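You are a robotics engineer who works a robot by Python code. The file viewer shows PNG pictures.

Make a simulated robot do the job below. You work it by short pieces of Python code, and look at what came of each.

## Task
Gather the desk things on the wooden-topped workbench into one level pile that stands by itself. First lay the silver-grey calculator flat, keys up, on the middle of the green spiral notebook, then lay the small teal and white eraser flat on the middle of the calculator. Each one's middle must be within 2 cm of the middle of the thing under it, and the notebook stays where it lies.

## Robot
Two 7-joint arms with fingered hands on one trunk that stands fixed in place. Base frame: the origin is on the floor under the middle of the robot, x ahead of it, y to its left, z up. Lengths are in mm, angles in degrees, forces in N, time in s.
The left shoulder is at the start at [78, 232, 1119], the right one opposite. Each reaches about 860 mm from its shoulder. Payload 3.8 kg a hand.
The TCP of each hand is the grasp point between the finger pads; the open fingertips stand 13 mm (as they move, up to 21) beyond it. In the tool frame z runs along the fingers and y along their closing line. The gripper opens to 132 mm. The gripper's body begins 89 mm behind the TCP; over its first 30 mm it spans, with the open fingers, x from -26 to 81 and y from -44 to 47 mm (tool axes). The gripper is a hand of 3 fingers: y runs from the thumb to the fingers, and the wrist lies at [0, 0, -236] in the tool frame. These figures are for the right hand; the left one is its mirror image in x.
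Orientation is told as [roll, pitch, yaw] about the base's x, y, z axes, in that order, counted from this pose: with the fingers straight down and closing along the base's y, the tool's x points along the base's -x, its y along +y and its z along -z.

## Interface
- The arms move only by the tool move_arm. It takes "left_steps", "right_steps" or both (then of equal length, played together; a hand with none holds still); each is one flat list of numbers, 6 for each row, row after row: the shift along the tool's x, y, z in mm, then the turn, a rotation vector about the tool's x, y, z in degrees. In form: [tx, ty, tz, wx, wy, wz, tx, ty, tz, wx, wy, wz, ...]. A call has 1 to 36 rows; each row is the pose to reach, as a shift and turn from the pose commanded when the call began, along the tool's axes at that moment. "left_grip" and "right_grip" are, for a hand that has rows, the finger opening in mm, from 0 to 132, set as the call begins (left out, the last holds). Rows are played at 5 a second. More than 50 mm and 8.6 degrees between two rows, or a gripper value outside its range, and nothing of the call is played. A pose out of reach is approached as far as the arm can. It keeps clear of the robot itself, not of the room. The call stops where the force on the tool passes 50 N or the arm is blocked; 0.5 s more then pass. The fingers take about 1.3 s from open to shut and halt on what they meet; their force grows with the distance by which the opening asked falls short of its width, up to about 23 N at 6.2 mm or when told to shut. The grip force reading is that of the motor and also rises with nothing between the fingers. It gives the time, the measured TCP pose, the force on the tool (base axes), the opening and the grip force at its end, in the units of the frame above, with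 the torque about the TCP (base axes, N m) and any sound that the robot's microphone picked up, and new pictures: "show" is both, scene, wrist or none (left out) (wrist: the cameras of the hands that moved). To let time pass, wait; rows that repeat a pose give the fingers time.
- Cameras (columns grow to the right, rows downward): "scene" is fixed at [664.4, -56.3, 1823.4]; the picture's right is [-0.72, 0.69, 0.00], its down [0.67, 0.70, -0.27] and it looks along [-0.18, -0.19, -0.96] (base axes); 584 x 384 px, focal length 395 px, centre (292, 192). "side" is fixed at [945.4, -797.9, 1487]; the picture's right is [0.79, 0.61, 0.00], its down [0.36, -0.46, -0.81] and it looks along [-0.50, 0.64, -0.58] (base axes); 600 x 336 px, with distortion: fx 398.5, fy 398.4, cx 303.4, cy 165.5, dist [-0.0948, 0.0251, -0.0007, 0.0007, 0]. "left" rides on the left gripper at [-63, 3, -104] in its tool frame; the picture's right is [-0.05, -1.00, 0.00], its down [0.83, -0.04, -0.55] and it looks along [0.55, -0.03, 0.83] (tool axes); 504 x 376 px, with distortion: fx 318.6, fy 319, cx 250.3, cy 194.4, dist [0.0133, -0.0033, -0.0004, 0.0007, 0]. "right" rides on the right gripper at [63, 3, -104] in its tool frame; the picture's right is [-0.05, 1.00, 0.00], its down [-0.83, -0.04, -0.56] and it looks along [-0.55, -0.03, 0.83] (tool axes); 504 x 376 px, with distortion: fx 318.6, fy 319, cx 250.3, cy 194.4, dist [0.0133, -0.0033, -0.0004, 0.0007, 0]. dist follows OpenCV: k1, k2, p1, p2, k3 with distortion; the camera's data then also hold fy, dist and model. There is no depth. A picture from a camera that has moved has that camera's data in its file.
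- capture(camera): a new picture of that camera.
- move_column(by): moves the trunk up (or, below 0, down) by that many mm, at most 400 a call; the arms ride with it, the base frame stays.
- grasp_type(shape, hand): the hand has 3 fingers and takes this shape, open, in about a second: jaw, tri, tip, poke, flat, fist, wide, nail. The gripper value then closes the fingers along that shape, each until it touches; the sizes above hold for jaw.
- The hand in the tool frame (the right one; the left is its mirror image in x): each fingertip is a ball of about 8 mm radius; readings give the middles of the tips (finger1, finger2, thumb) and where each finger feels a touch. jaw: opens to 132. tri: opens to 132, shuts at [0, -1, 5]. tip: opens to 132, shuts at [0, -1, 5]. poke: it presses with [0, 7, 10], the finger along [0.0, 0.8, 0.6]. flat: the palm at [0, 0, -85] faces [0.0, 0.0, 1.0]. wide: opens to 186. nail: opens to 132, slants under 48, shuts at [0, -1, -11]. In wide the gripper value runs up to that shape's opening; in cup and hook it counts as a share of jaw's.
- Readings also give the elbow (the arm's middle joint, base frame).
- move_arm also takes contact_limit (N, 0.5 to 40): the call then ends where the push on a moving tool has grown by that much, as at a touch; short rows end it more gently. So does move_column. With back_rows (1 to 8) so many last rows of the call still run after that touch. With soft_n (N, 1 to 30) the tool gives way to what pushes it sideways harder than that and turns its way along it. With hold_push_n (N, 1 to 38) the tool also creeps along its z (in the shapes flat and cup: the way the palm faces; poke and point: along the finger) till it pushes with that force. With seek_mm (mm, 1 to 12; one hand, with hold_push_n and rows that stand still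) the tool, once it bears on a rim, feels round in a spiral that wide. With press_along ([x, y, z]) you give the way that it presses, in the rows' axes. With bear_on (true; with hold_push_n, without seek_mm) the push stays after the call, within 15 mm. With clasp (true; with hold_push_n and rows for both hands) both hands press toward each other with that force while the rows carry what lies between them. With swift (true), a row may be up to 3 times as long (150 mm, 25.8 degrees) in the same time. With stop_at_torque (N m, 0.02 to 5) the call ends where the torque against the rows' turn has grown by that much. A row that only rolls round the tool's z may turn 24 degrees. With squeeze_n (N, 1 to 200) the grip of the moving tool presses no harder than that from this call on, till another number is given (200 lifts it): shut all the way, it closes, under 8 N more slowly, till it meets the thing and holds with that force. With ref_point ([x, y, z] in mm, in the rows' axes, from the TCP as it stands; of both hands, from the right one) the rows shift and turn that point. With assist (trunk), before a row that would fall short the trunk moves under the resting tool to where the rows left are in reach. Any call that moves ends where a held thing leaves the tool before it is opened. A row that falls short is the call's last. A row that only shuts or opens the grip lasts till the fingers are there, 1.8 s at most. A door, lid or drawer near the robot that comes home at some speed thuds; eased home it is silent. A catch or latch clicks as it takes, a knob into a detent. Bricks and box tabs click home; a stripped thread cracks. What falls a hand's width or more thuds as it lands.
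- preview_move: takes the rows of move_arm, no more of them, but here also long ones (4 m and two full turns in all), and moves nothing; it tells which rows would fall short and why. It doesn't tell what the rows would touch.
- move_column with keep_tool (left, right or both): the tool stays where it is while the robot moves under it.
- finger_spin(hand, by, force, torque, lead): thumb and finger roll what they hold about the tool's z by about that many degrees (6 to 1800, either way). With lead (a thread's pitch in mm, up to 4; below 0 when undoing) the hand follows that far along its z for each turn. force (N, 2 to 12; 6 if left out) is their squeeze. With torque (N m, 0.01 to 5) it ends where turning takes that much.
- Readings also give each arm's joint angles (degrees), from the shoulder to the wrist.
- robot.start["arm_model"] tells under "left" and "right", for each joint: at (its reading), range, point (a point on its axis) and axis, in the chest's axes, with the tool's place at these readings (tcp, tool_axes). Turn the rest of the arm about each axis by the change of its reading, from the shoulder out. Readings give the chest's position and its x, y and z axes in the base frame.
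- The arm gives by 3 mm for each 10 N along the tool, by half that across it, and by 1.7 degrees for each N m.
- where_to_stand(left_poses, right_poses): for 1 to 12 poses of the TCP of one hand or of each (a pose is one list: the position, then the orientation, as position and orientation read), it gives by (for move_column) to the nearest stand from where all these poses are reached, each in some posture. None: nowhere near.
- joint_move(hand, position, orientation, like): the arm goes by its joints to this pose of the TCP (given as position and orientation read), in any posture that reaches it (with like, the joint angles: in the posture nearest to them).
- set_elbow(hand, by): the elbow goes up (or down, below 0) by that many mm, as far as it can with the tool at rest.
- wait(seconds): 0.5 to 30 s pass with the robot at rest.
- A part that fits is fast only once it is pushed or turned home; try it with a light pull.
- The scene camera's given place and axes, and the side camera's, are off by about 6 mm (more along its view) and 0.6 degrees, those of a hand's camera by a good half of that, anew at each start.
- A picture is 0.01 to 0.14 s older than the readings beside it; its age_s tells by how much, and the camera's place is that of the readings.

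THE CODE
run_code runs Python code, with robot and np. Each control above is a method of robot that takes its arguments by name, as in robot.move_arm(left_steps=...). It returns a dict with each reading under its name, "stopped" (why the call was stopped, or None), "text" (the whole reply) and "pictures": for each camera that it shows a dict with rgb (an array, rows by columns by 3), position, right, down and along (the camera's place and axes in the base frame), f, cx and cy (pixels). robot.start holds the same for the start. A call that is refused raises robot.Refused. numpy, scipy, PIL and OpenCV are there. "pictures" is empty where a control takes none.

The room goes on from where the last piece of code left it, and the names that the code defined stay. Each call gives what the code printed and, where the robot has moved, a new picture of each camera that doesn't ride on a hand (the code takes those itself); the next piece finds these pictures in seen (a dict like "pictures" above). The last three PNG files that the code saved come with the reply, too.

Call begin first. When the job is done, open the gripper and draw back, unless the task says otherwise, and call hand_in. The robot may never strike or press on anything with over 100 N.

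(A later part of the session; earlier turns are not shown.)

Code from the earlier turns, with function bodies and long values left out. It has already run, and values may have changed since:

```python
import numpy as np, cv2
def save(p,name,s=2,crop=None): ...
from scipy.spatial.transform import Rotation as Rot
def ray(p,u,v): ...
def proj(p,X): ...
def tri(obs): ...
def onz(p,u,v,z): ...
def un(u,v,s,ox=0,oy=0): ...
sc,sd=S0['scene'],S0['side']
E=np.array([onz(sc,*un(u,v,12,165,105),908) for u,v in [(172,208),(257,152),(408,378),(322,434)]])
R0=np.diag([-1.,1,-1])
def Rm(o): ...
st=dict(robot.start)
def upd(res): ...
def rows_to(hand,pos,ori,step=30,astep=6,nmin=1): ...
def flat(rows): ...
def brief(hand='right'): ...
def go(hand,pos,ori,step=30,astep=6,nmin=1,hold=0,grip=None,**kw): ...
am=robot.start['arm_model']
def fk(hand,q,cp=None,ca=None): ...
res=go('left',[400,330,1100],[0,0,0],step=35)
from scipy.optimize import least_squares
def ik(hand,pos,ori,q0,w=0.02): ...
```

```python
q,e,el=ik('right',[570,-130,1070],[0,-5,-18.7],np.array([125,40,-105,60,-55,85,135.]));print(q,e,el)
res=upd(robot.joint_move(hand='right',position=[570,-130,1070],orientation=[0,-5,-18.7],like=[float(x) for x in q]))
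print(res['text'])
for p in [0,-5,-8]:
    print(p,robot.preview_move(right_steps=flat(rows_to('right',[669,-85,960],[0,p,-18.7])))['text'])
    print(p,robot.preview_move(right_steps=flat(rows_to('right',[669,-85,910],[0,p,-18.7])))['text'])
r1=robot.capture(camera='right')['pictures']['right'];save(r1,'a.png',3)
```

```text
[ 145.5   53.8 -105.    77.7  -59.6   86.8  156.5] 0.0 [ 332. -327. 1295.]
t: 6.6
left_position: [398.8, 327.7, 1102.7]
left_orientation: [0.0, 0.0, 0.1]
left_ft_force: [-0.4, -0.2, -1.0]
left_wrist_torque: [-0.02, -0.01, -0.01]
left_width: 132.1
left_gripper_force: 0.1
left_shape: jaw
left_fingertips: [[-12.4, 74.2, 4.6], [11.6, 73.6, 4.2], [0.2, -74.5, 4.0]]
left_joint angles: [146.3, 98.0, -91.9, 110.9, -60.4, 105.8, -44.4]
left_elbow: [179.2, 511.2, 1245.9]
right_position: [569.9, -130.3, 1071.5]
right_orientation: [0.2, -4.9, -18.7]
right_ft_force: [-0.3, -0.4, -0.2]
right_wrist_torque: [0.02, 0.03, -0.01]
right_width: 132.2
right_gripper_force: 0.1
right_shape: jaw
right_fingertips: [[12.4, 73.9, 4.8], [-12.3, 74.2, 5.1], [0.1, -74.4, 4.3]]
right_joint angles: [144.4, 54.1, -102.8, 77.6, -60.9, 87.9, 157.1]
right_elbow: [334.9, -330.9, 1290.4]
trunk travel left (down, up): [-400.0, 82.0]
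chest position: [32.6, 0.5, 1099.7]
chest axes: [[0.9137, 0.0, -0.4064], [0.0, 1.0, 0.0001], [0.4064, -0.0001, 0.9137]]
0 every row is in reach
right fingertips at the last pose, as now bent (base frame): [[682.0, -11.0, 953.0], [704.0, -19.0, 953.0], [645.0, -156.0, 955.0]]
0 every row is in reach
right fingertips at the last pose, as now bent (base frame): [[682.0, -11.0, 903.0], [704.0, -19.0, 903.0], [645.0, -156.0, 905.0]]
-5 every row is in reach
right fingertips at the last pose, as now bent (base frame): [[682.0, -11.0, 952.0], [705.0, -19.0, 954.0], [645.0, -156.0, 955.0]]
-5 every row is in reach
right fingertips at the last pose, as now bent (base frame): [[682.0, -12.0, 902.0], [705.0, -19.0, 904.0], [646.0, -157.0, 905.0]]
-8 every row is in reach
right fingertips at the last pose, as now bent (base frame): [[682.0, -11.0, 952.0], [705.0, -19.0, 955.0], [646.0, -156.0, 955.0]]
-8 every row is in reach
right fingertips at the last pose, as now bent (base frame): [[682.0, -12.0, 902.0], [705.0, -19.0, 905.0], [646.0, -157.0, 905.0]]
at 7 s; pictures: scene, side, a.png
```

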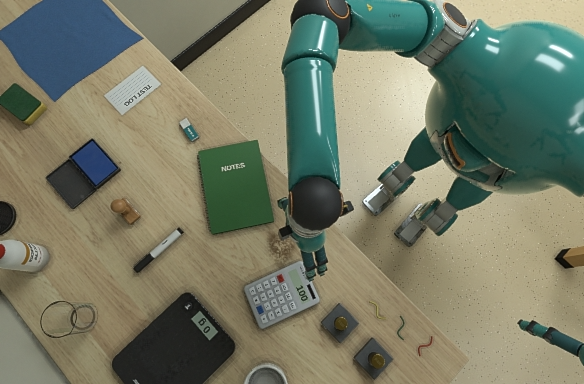

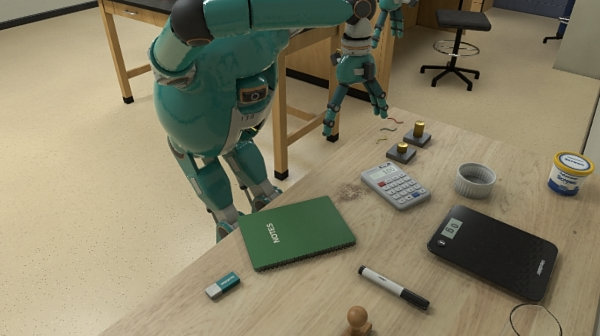

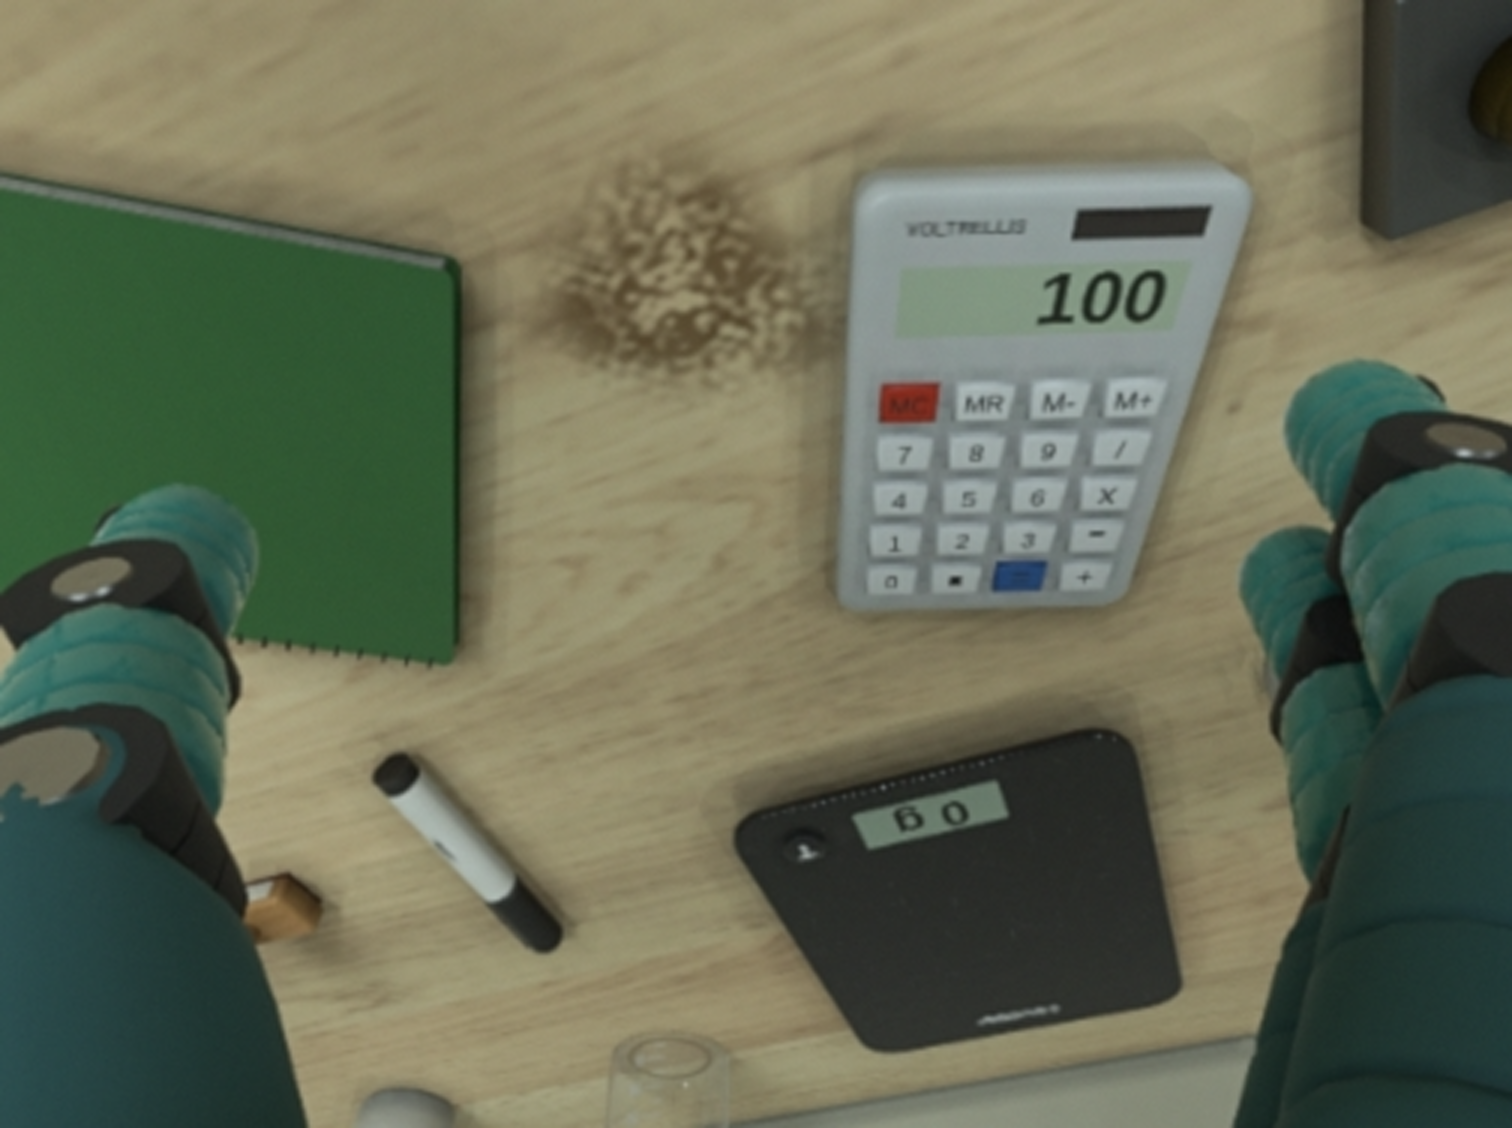

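```python
go('right',[620,-68,1000],[0,-3,-18.7],hold=2)
r2=robot.capture(camera='right')['pictures']['right'];save(r2,'a.png',3)
go('right',[665,-84,965],[0,-3,-18.7],hold=2)
r3=robot.capture(camera='right')['pictures']['right'];save(r3,'b.png',3)
print(st['right_joint angles'],st['chest position'])
```

```text
t 7.9 stop None {'position': [619.8, -65.8, 996.8], 'orientation': [-0.3, -3.2, -18.7], 'ft_force': [0.4, -0.7, 0.0], 'wrist_torque': [0.0, -0.01, -0.05], 'width': 132.2, 'gripper_force': 0.0}
t 8.7 stop None {'position': [664.5, -85.8, 967.7], 'orientation': [0.0, -2.6, -18.7], 'ft_force': [-0.5, -1.1, -0.7], 'wrist_torque': [0.02, 0.0, 0.03], 'width': 132.2, 'gripper_force': 0.0}
[129.4, 31.9, -102.6, 41.7, -62.2, 86.0, 142.3] [32.2, 0.6, 1099.8]
at 9 s; pictures: scene, side, a.png, b.png
```

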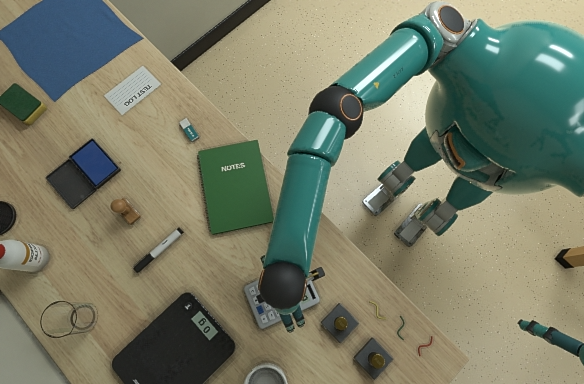

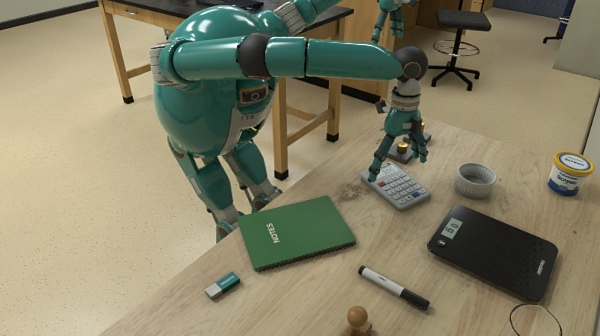

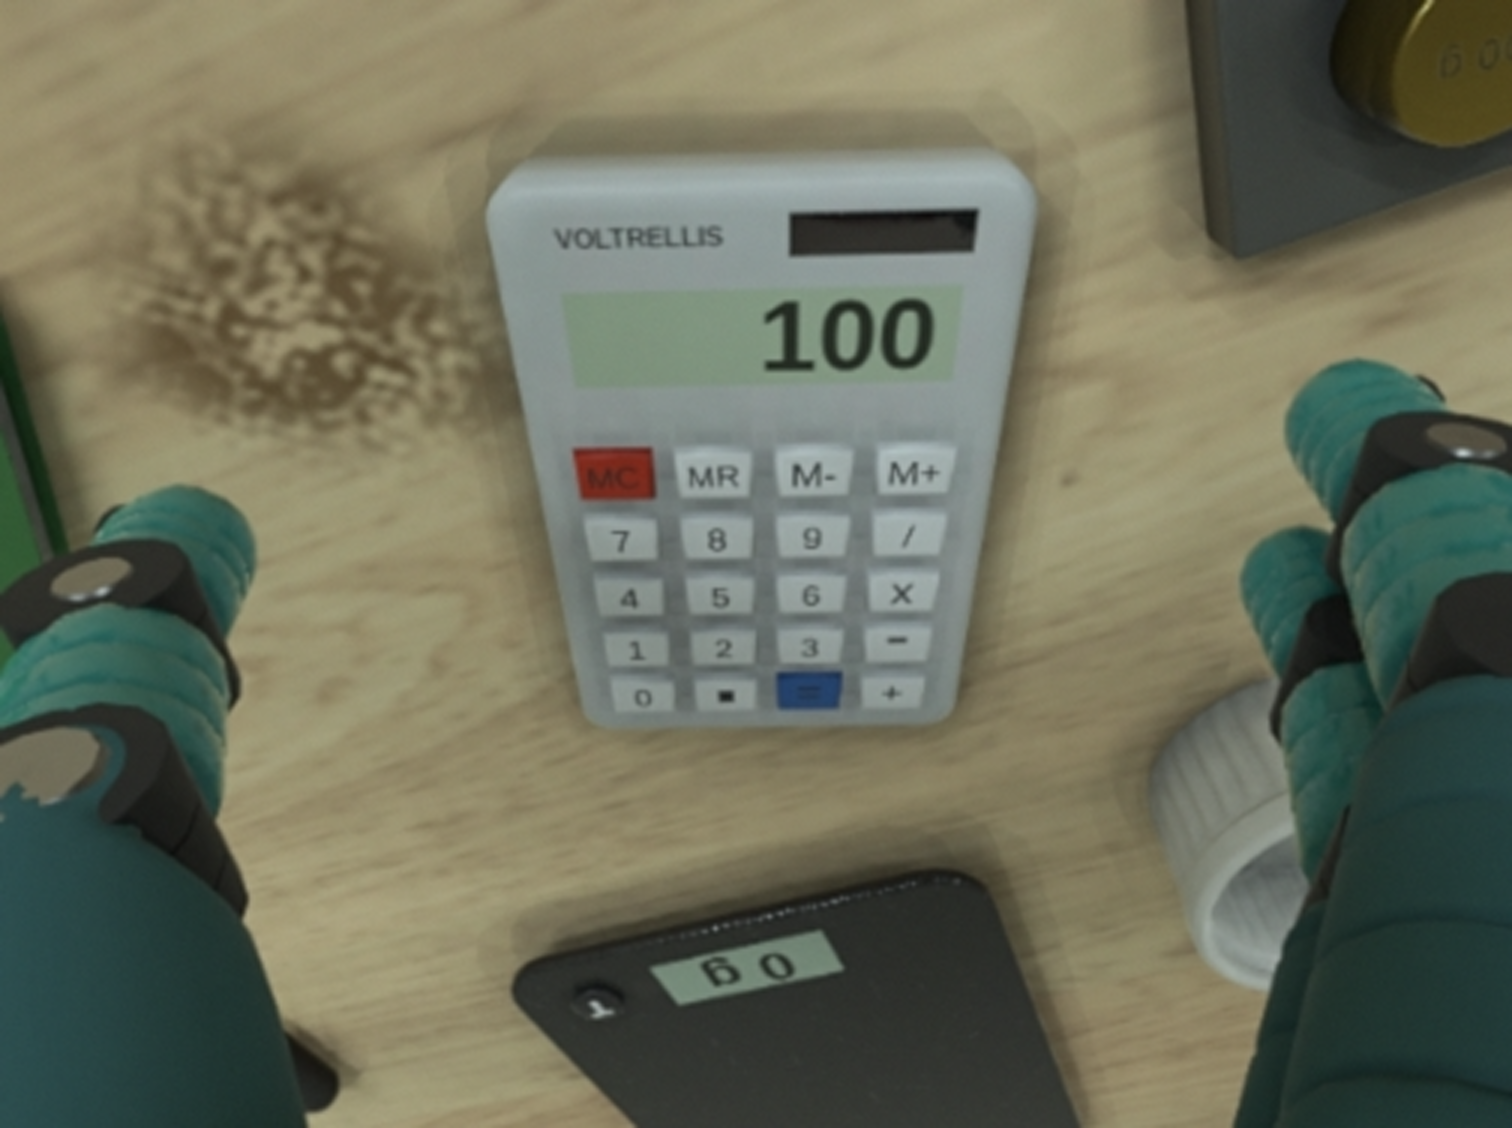

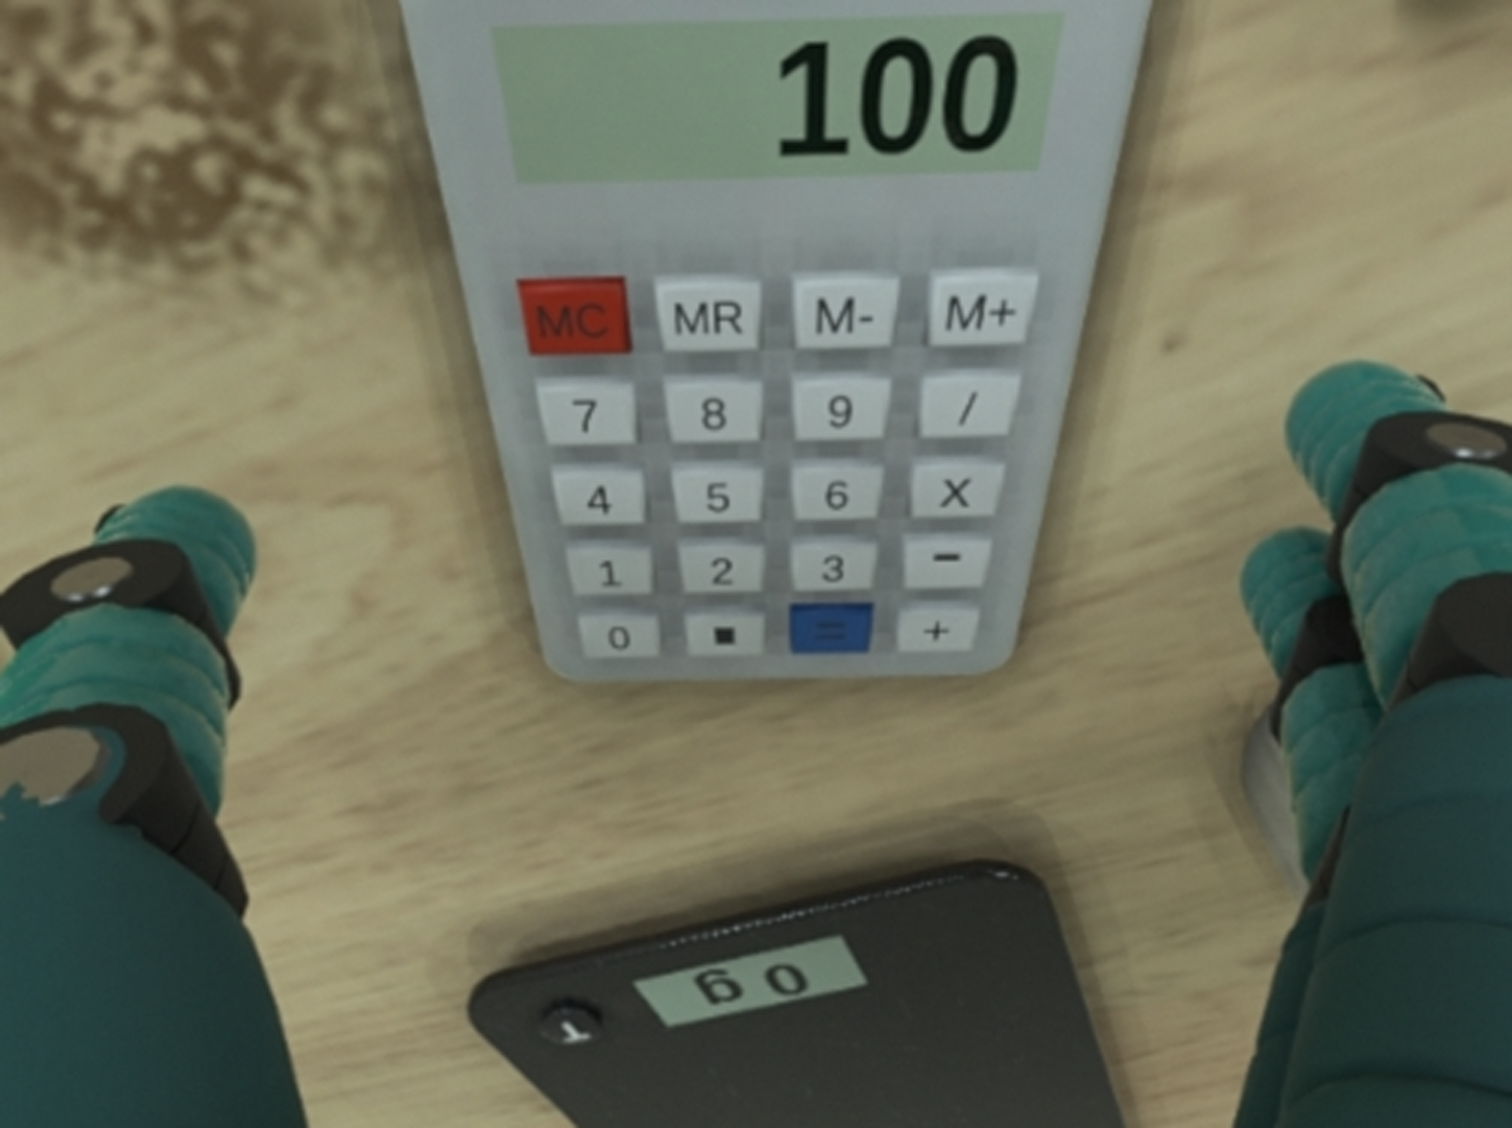

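```python
F={'dTL':((900,267),(562,293),(492,27)),'dTR':((1190,260),(963,286),(1063,13)),'dBL':((895,338),(575,388),(518,184)),'dBR':((1173,329),(951,380),(1038,169)),
'dot':((956,580),(726,695),(724,635)),'five':((968,499),(720,597),(718,497)),'MR':((984,404),(714,476),(709,318)),'plus':((1085,577),(892,692),(936,630)),'knot':((1234,407),(1068,478),(1173,343))}
X={}
for k,v in F.items():
    X[k],e=tri([(p,*un(*a,3)) for p,a in zip((r1,r2,r3),v)]);print(k,X[k],e)
for z in (905,908):
  for p,cs in ((r2,[(482,185),(1042,175),(953,723),(586,729)]),(r1,[(856,180),(1258,172),(1123,606),(836,611)])):
    Q=np.array([onz(p,*un(u,v,3),z) for u,v in cs]);print(z,Q.round(1).tolist(),Q.mean(0).round(1))
    print([(np.linalg.norm(Q[(i+1)%4]-Q[i]).round(1),np.degrees(np.arctan2(*(Q[(i+1)%4]-Q[i])[1::-1])).round(1)) for i in range(4)])
  Q=np.array([onz(r3,*un(u,v,3),z) for u,v in [(401,0),(540,645),(1153,0),(1019,640),(780,677)]]);print(Q.round(1))
```

```text
dTL [604.2 -99.4 918.5] [1.5, 1.0, 0.5]
dTR [631.1 -27.8 918.6] [1.7, 1.0, 0.6]
dBL [ 623.  -106.4  918. ] [1.4, 1.1, 0.4]
dBR [649.4 -34.5 918.1] [1.3, 0.9, 0.4]
dot [ 717.4 -112.5  913.3] [0.9, 0.7, 0.3]
five [ 685.6 -100.6  914.6] [1.1, 0.6, 0.5]
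MR [652.5 -88.2 917.6] [1.4, 0.9, 0.5]
plus [734.8 -71.4 910.8] [0.9, 0.5, 0.4]
knot [696.5 -13.5 896. ] [1.3, 0.8, 0.6]
905 [[582.6, -107.3, 905.0], [620.6, -6.9, 905.0], [757.5, -59.6, 905.0], [721.3, -157.6, 905.0]] [670.5 -82.8 905. ]
[(np.float64(107.3), np.float64(69.2)), (np.float64(146.7), np.float64(-21.1)), (np.float64(104.4), np.float64(-110.3)), (np.float64(147.5), np.float64(160.1))]
905 [[584.4, -104.3, 905.0], [622.0, -6.1, 905.0], [759.8, -60.1, 905.0], [723.2, -156.4, 905.0]] [672.3 -81.7 905. ]
[(np.float64(105.2), np.float64(69.0)), (np.float64(148.0), np.float64(-21.4)), (np.float64(103.1), np.float64(-110.8)), (np.float64(148.3), np.float64(159.4))]
[[ 596.3 -113.1  905. ]
 [ 710.9 -154.4  905. ]
 [ 636.7  -11.9  905. ]
 [ 748.8  -55.6  905. ]
 [ 739.5 -108.4  905. ]]
908 [[582.2, -106.2, 908.0], [619.6, -7.4, 908.0], [754.4, -59.3, 908.0], [718.7, -155.7, 908.0]] [668.7 -82.2 908. ]
[(np.float64(105.7), np.float64(69.2)), (np.float64(144.4), np.float64(-21.1)), (np.float64(102.8), np.float64(-110.3)), (np.float64(145.2), np.float64(160.1))]
908 [[583.4, -104.3, 908.0], [620.7, -7.2, 908.0], [756.9, -60.6, 908.0], [720.7, -155.8, 908.0]] [670.4 -82.  908. ]
[(np.float64(104.0), np.float64(69.0)), (np.float64(146.3), np.float64(-21.4)), (np.float64(101.9), np.float64(-110.8)), (np.float64(146.6), np.float64(159.4))]
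[[ 596.4 -112.1  908. ]
 [ 708.9 -152.6  908. ]
 [ 636.   -12.8  908. ]
 [ 746.1  -55.7  908. ]
 [ 737.  -107.5  908. ]]
at 9 s; pictures: none, as the robot has not moved
```

```python
for g in (100,120):
    go('right',[668,-83,960],[0,-1,-20.5],hold=3,grip=g); print(st['right_fingertips'])
r4=robot.capture(camera='right')['pictures']['right'];save(r4,'b.png',3)
print(st['right_joint angles'])
```

```text
t 10.0 stop None {'position': [668.4, -83.4, 960.1], 'orientation': [0.1, -1.4, -20.2], 'ft_force': [-0.3, 0.1, 0.3], 'wrist_torque': [0.01, -0.02, -0.04], 'width': 99.8, 'gripper_force': 0.1}
[[12.3, 54.1, 6.5], [-11.8, 53.9, 5.8], [0.3, -55.4, 4.4]]
t 10.9 stop None {'position': [667.9, -81.3, 958.9], 'orientation': [-0.2, -0.8, -20.8], 'ft_force': [-0.9, 0.0, 0.1], 'wrist_torque': [0.04, 0.02, -0.02], 'width': 119.3, 'gripper_force': 0.0}
[[11.6, 68.2, 4.8], [-11.9, 68.2, 4.5], [-0.6, -68.9, 4.9]]
[127.8, 28.1, -102.2, 33.9, -61.2, 88.7, 140.8]
at 11 s; pictures: scene, side, b.png
```

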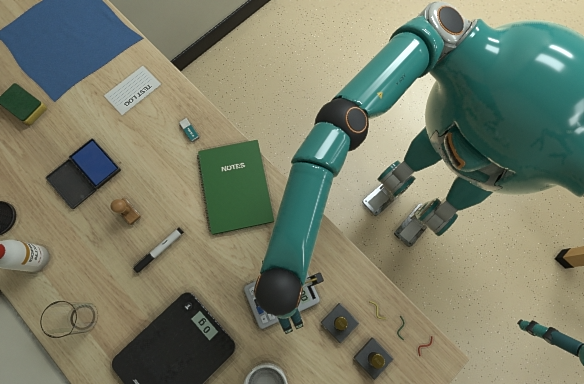

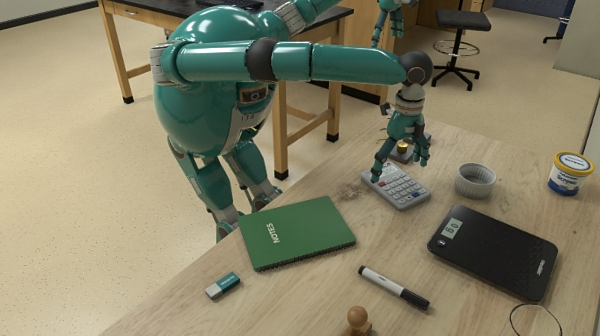

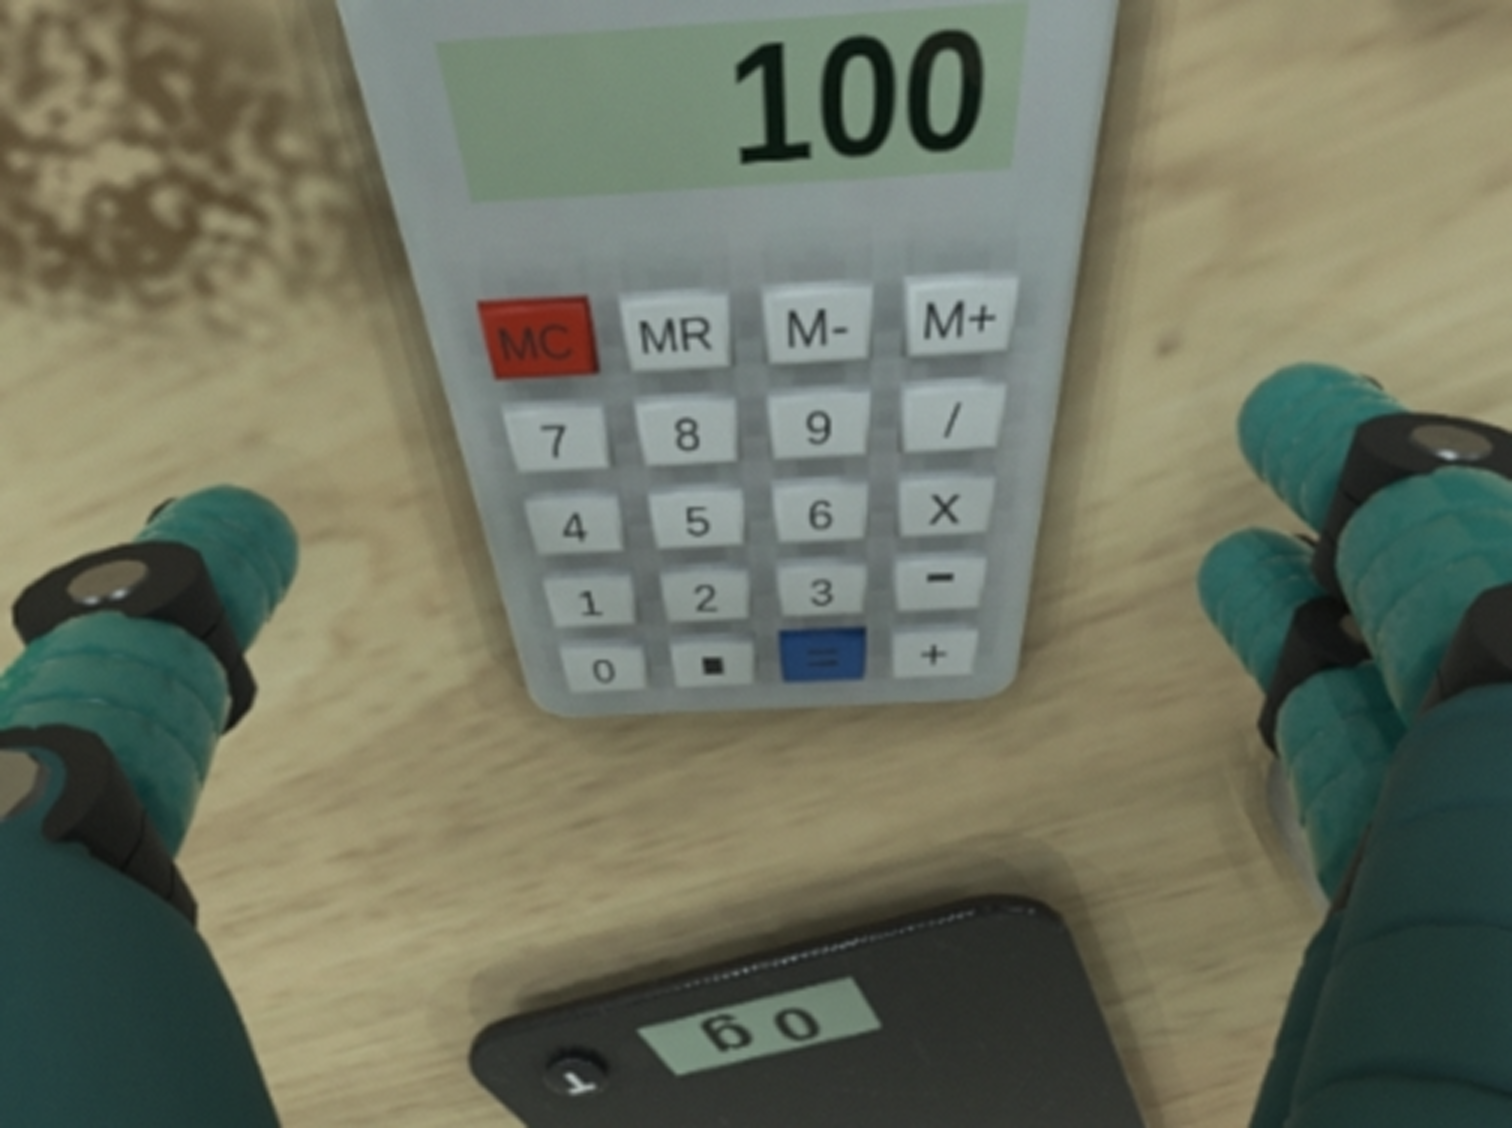

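```python
def rel(hand,d,n=1,hold=0,w=(0,0,0),grip=None,**kw):
    Rc=Rm(st[hand+'_orientation']);v=np.r_[Rc.T@np.array(d,float),Rc.T@np.array(w,float)]
    rows=[v*(i+1)/n for i in range(n)]+[v]*hold
    a={hand+'_steps':flat(rows)}
    if grip is not None:a[hand+'_grip']=grip
    res=upd(robot.move_arm(**a,**kw)); brief(hand); return res
rel('right',[0,-1,-34],n=6,contact_limit=4)
r5=robot.capture(camera='right')['pictures']['right'];save(r5,'a.png',2)
if not st['stopped']:
    res=rel('right',[0,0,-20],n=12,contact_limit=3);print(res['text'])
r6=robot.capture(camera='right')['pictures']['right'];save(r6,'b.png',2)
s=robot.capture(camera='side')['pictures']['side'];save(s,'c.png',7,(340,110,480,230))
```

```text
t 12.7 stop None {'position': [668.2, -83.8, 925.3], 'orientation': [-0.1, -0.8, -20.8], 'ft_force': [0.3, 1.2, 0.1], 'wrist_torque': [-0.03, -0.01, 0.0], 'width': 119.3, 'gripper_force': 0.1}
t 15.1 stop stopped in row 10 (right hand): the force on the tool changed by as much as was asked; the commanded pose now lies on the row's line, as far along as the tool got {'position': [669.2, -84.1, 911.9], 'orientation': [-0.1, -0.8, -20.9], 'ft_force': [0.7, 0.4, 1.0], 'wrist_torque': [0.0, -0.04, 0.01], 'width': 119.4, 'gripper_force': 0.0}
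t: 15.1
left_position: [398.0, 327.8, 1102.5]
left_orientation: [0.0, 0.0, 0.1]
left_ft_force: [0.6, 0.2, 0.3]
left_wrist_torque: [0.04, -0.03, -0.02]
left_width: 132.1
left_gripper_force: 0.0
left_shape: jaw
left_fingertips: [[-12.4, 74.2, 4.6], [11.6, 73.6, 4.2], [0.2, -74.5, 4.0]]
left_joint angles: [146.2, 98.0, -91.9, 110.9, -60.4, 105.7, -44.4]
left_elbow: [179.2, 511.2, 1245.9]
right_position: [669.2, -84.1, 911.9]
right_orientation: [-0.1, -0.8, -20.9]
right_ft_force: [0.7, 0.4, 1.0]
right_wrist_torque: [0.0, -0.04, 0.01]
right_width: 119.4
right_gripper_force: 0.0
right_shape: jaw
right_fingertips: [[11.6, 68.2, 4.8], [-11.9, 68.2, 4.5], [-0.6, -68.9, 4.9]]
right_touch: [[12.0, 68.0, 12.5], -, -]
right_joint angles: [124.3, 28.9, -102.7, 37.9, -62.3, 83.5, 142.7]
right_elbow: [397.9, -215.7, 1165.0]
right joints allow a turn about the tool's z of: [30.0, -310.0]
trunk travel left (down, up): [-399.0, 83.0]
chest position: [32.4, 0.6, 1099.7]
chest axes: [[0.9138, 0.0, -0.4062], [0.0, 1.0, 0.0], [0.4062, 0.0, 0.9138]]
stopped in row 10 (right hand): the force on the tool changed by as much as was asked; the commanded pose now lies on the row's line, as far along as the tool got
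at 15 s; pictures: scene, side, a.png, b.png, c.png
```

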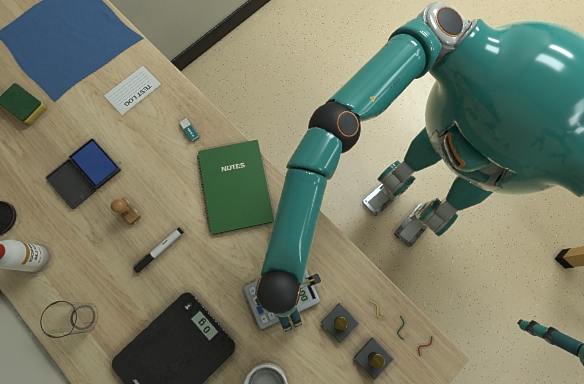

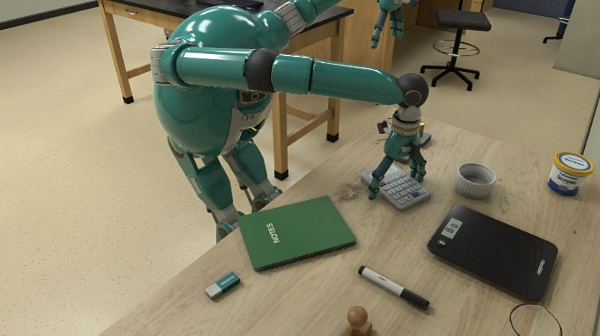

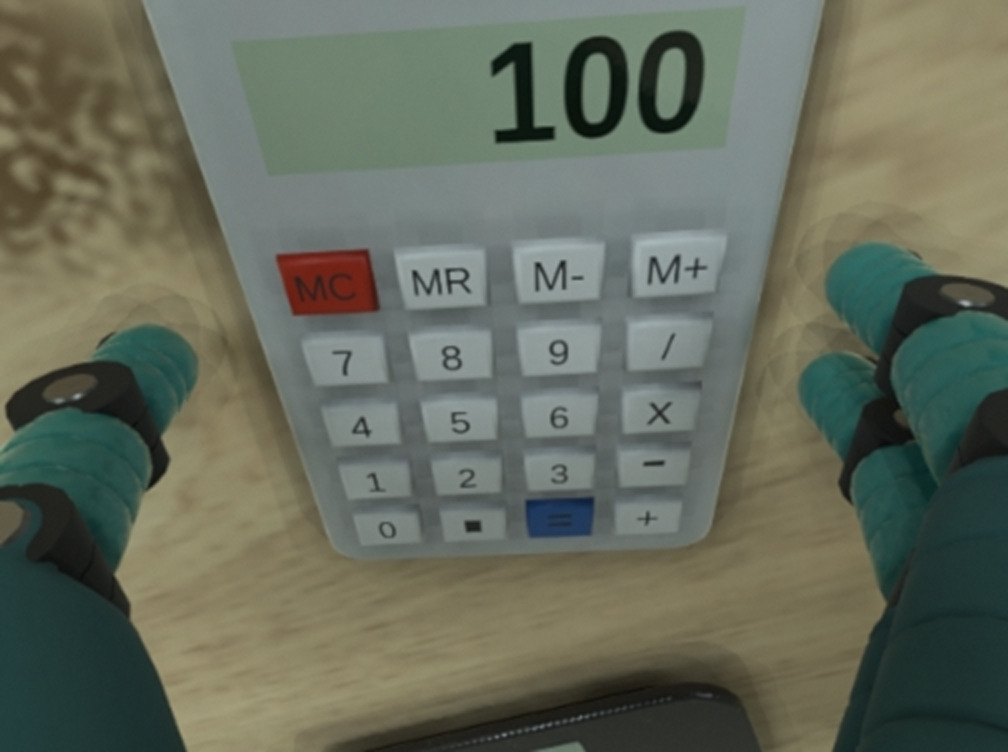

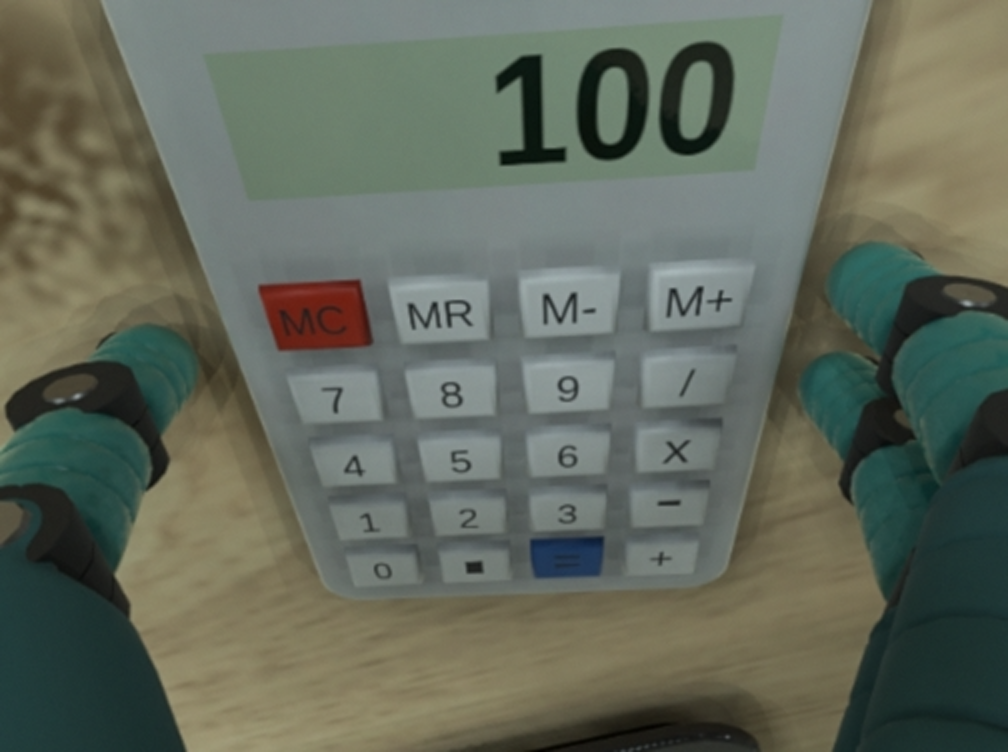

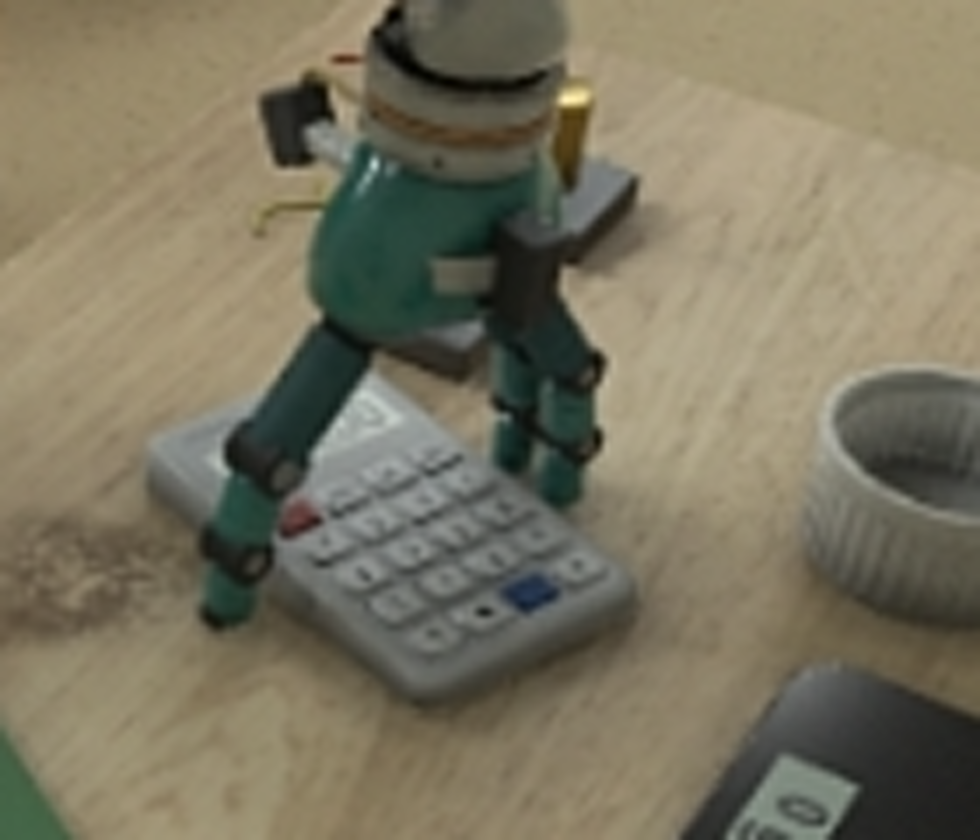

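```python
rel('right',[0.3,0.8,1.0],n=1,hold=1)
res=rel('right',[0,0,0],n=1,hold=6,grip=80,squeeze_n=14)
print({k:v for k,v in res.items() if k.startswith('right')})
r7=robot.capture(camera='right')['pictures']['right'];save(r7,'b.png',2)
s=robot.capture(camera='side')['pictures']['side'];save(s,'c.png',7,(340,110,480,230))
```

```text
t 15.7 stop None {'position': [669.5, -81.9, 914.1], 'orientation': [-0.2, -0.8, -20.9], 'ft_force': [0.0, 0.4, 0.0], 'wrist_torque': [-0.04, -0.05, -0.02], 'width': 119.7, 'gripper_force': 0.0}
t 17.8 stop None {'position': [669.5, -81.8, 914.4], 'orientation': [-0.1, -0.8, -20.9], 'ft_force': [-0.2, 0.7, 0.0], 'wrist_torque': [0.1, 0.01, 0.03], 'width': 93.2, 'gripper_force': 14.0}
{'right_position': [669.5, -81.8, 914.4], 'right_orientation': [-0.1, -0.8, -20.9], 'right_ft_force': [-0.2, 0.7, 0.0], 'right_mean force': [0.15, 0.16, 0.52], 'right_wrist_torque': [0.1, 0.01, 0.03], 'right_width': 93.2, 'right_gripper_force': 14.0, 'right_shape': 'jaw', 'right_fingertips': [[12.6, 54.4, 5.2], [-11.7, 54.1, 4.4], [-0.5, -59.0, 4.0]], 'right_touch': [[12.2, 49.9, 7.0], [-12.2, 48.9, 5.1], [0.3, -52.9, 2.4]], 'right_joint angles': [124.4, 28.7, -102.7, 37.6, -62.3, 83.7, 142.6], 'right_elbow': [400.4, -217.5, 1165.6], "right joints allow a turn about the tool's z of": [30.0, -310.0]}
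at 18 s; pictures: scene, side, b.png, c.png
```

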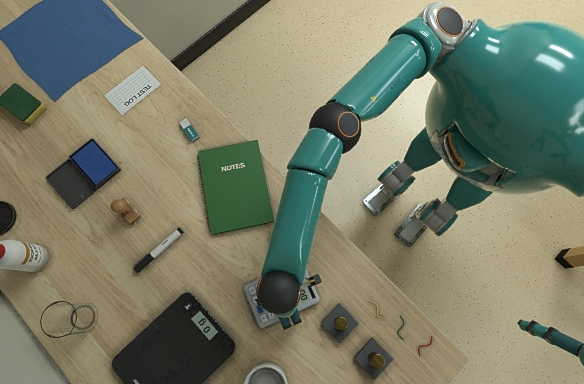

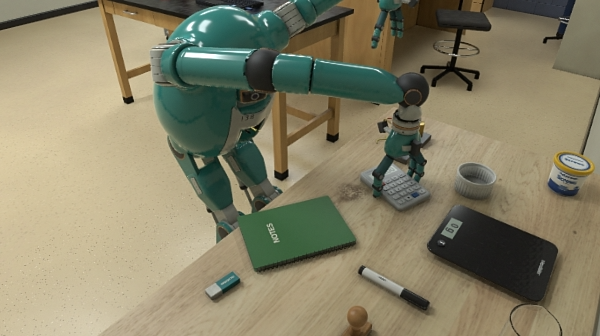

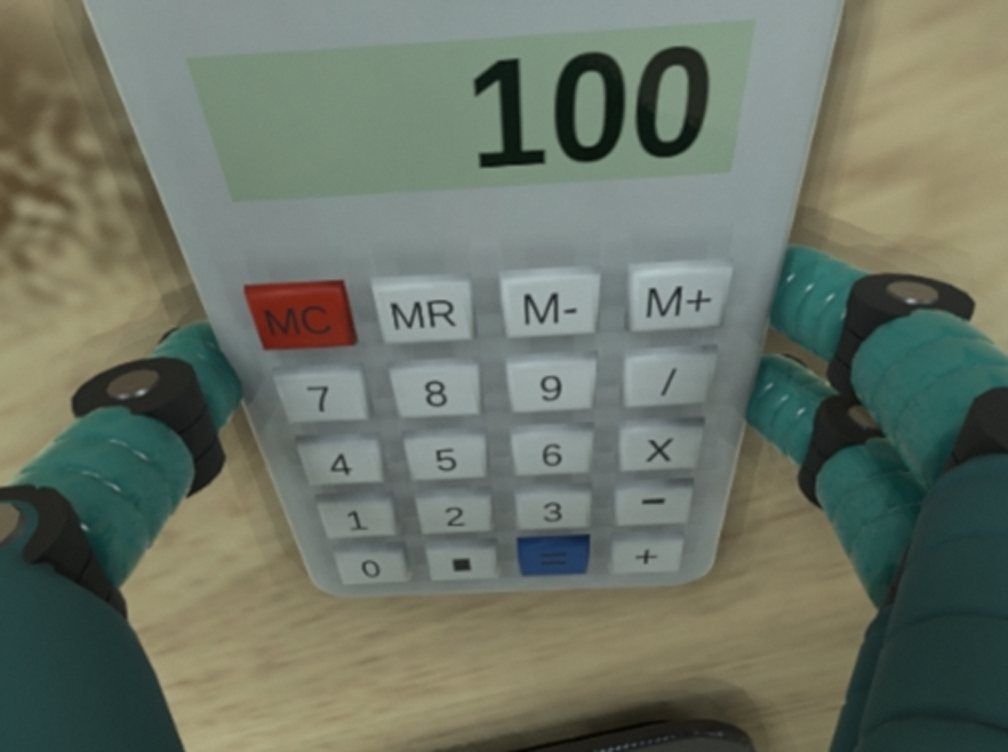

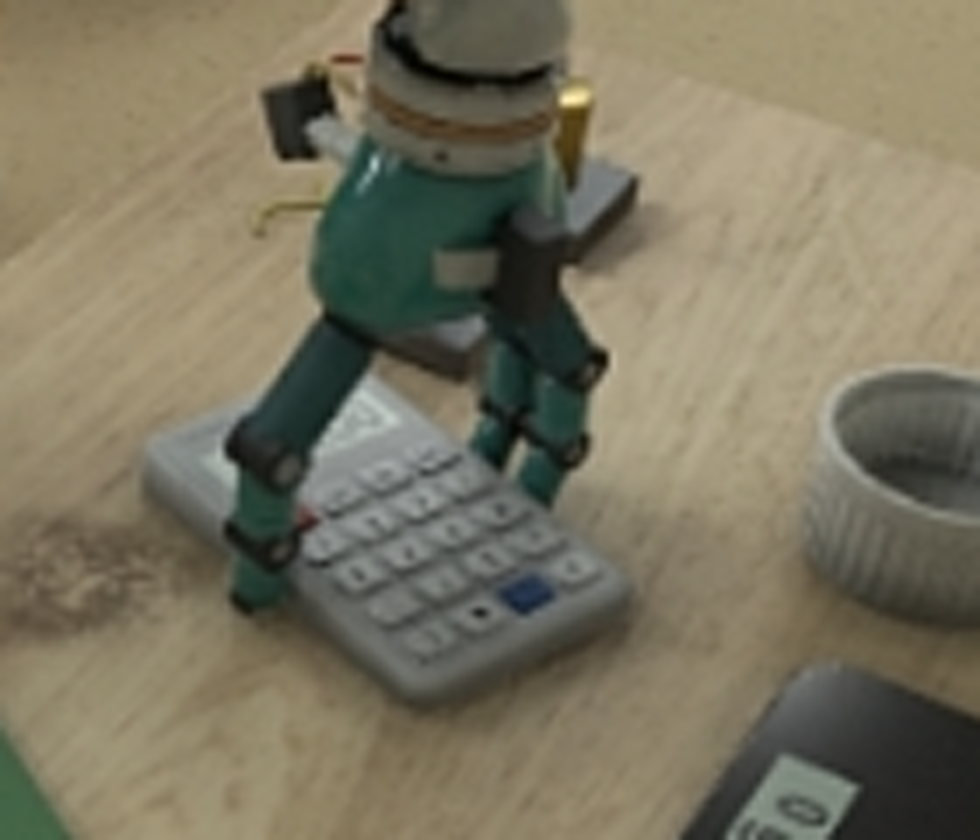

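```python
gp=np.array(st['right_position']);go_=np.array(st['right_orientation'])
res=rel('right',[0,0,15],n=5,hold=3)
print({k:v for k,v in res.items() if k.startswith('right')})
r8=robot.capture(camera='right')['pictures']['right'];save(r8,'b.png',2)
s=robot.capture(camera='side')['pictures']['side'];save(s,'c.png',7,(340,110,480,230))
```

```text
t 19.5 stop None {'position': [668.0, -83.3, 928.3], 'orientation': [-0.2, -0.8, -20.9], 'ft_force': [-0.3, -0.5, -1.4], 'wrist_torque': [0.02, -0.01, 0.0], 'width': 93.1, 'gripper_force': 14.2}
{'right_position': [668.0, -83.3, 928.3], 'right_orientation': [-0.2, -0.8, -20.9], 'right_ft_force': [-0.3, -0.5, -1.4], 'right_mean force': [-0.17, -0.05, -0.87], 'right_wrist_torque': [0.02, -0.01, 0.0], 'right_width': 93.1, 'right_gripper_force': 14.2, 'right_shape': 'jaw', 'right_fingertips': [[12.6, 54.4, 5.2], [-11.7, 54.1, 4.4], [-0.5, -59.0, 4.0]], 'right_touch': [[10.9, 47.7, 5.1], [-11.8, 48.2, 5.1], [-0.8, -52.1, 2.4]], 'right_joint angles': [125.5, 28.8, -102.4, 37.0, -62.1, 85.3, 142.4], 'right_elbow': [395.5, -214.1, 1171.6], "right joints allow a turn about the tool's z of": [30.0, -310.0]}
at 20 s; pictures: scene, side, b.png, c.png
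```

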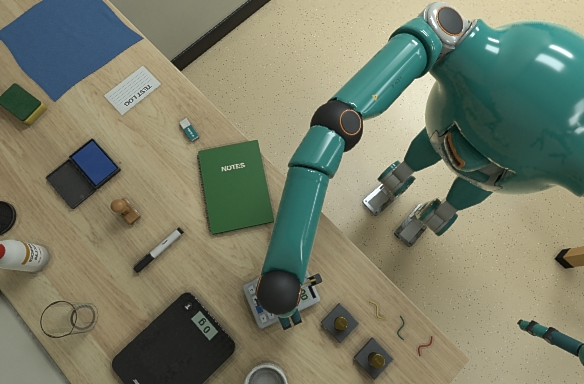

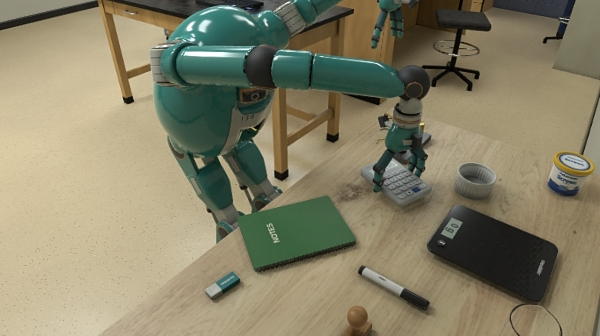

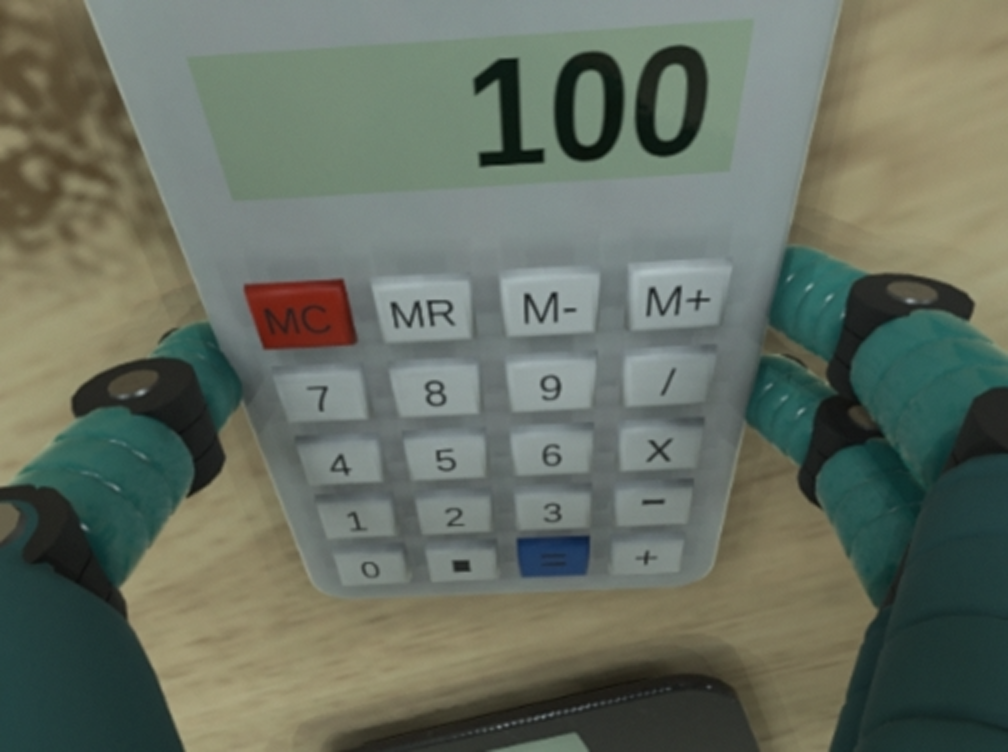

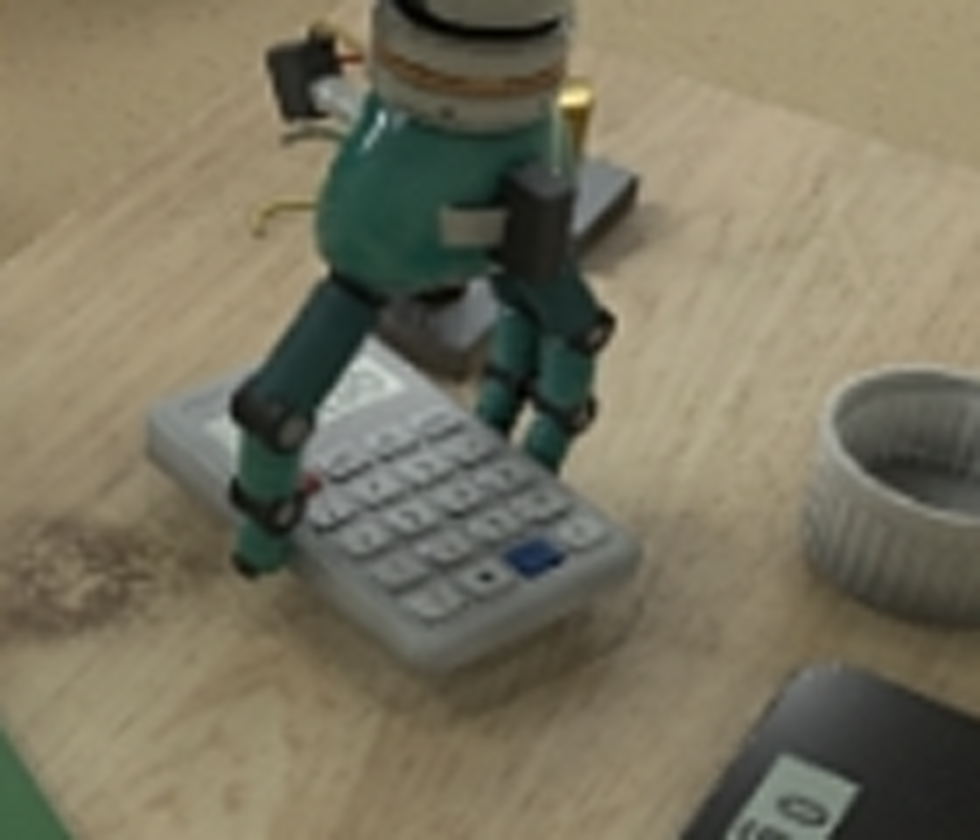

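```python
go('right',[655,-95,965],[-0.1,-0.8,-20.9],step=10)
rows=rows_to('right',[577,-345,960],[-0.1,-0.8,58],step=14,astep=4)
pv=robot.preview_move(right_steps=flat(rows))['text'];print(pv)
if 'every row' in pv:
    res=go('right',[577,-345,960],[-0.1,-0.8,58],step=14,astep=4,hold=3)
    print({k:v for k,v in res.items() if k.startswith('right')})
r9=robot.capture(camera='right')['pictures']['right'];save(r9,'b.png',2)
s=robot.capture(camera='side')['pictures']['side'];save(s,'c.png',6,(210,150,390,300))
```

```text
t 20.9 stop None {'position': [657.4, -94.3, 966.3], 'orientation': [-0.2, -0.9, -21.0], 'ft_force': [0.1, -0.7, -1.8], 'wrist_torque': [0.01, -0.03, 0.01], 'width': 93.1, 'gripper_force': 14.2}
every row is in reach
right fingertips at the last pose, as now bent (base frame): [[524.0, -327.0, 952.0], [537.0, -307.0, 953.0], [626.0, -376.0, 954.0]]
t 23.0 stop stopped in row 9 (right hand): the held thing left the tool; the commanded pose is now the measured one {'position': [627.3, -184.0, 962.7], 'orientation': [0.1, -0.9, 8.1], 'ft_force': [0.1, -1.2, -0.6], 'wrist_torque': [-0.01, 0.03, 0.04], 'width': 78.4, 'gripper_force': 0.1}
{'right_position': [627.3, -184.0, 962.7], 'right_orientation': [0.1, -0.9, 8.1], 'right_ft_force': [0.1, -1.2, -0.6], 'right_wrist_torque': [-0.01, 0.03, 0.04], 'right_width': 78.4, 'right_gripper_force': 0.1, 'right_shape': 'jaw', 'right_fingertips': [[11.8, 47.6, 5.5], [-11.8, 46.7, 5.7], [-0.1, -47.9, 3.8]], 'right_joint angles': [128.1, 53.1, -99.8, 66.1, -66.1, 83.8, 118.4], 'right_elbow': [368.1, -341.1, 1215.1], "right joints allow a turn about the tool's z of": [70.0, -290.0]}
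at 23 s; pictures: scene, side, b.png, c.png
```

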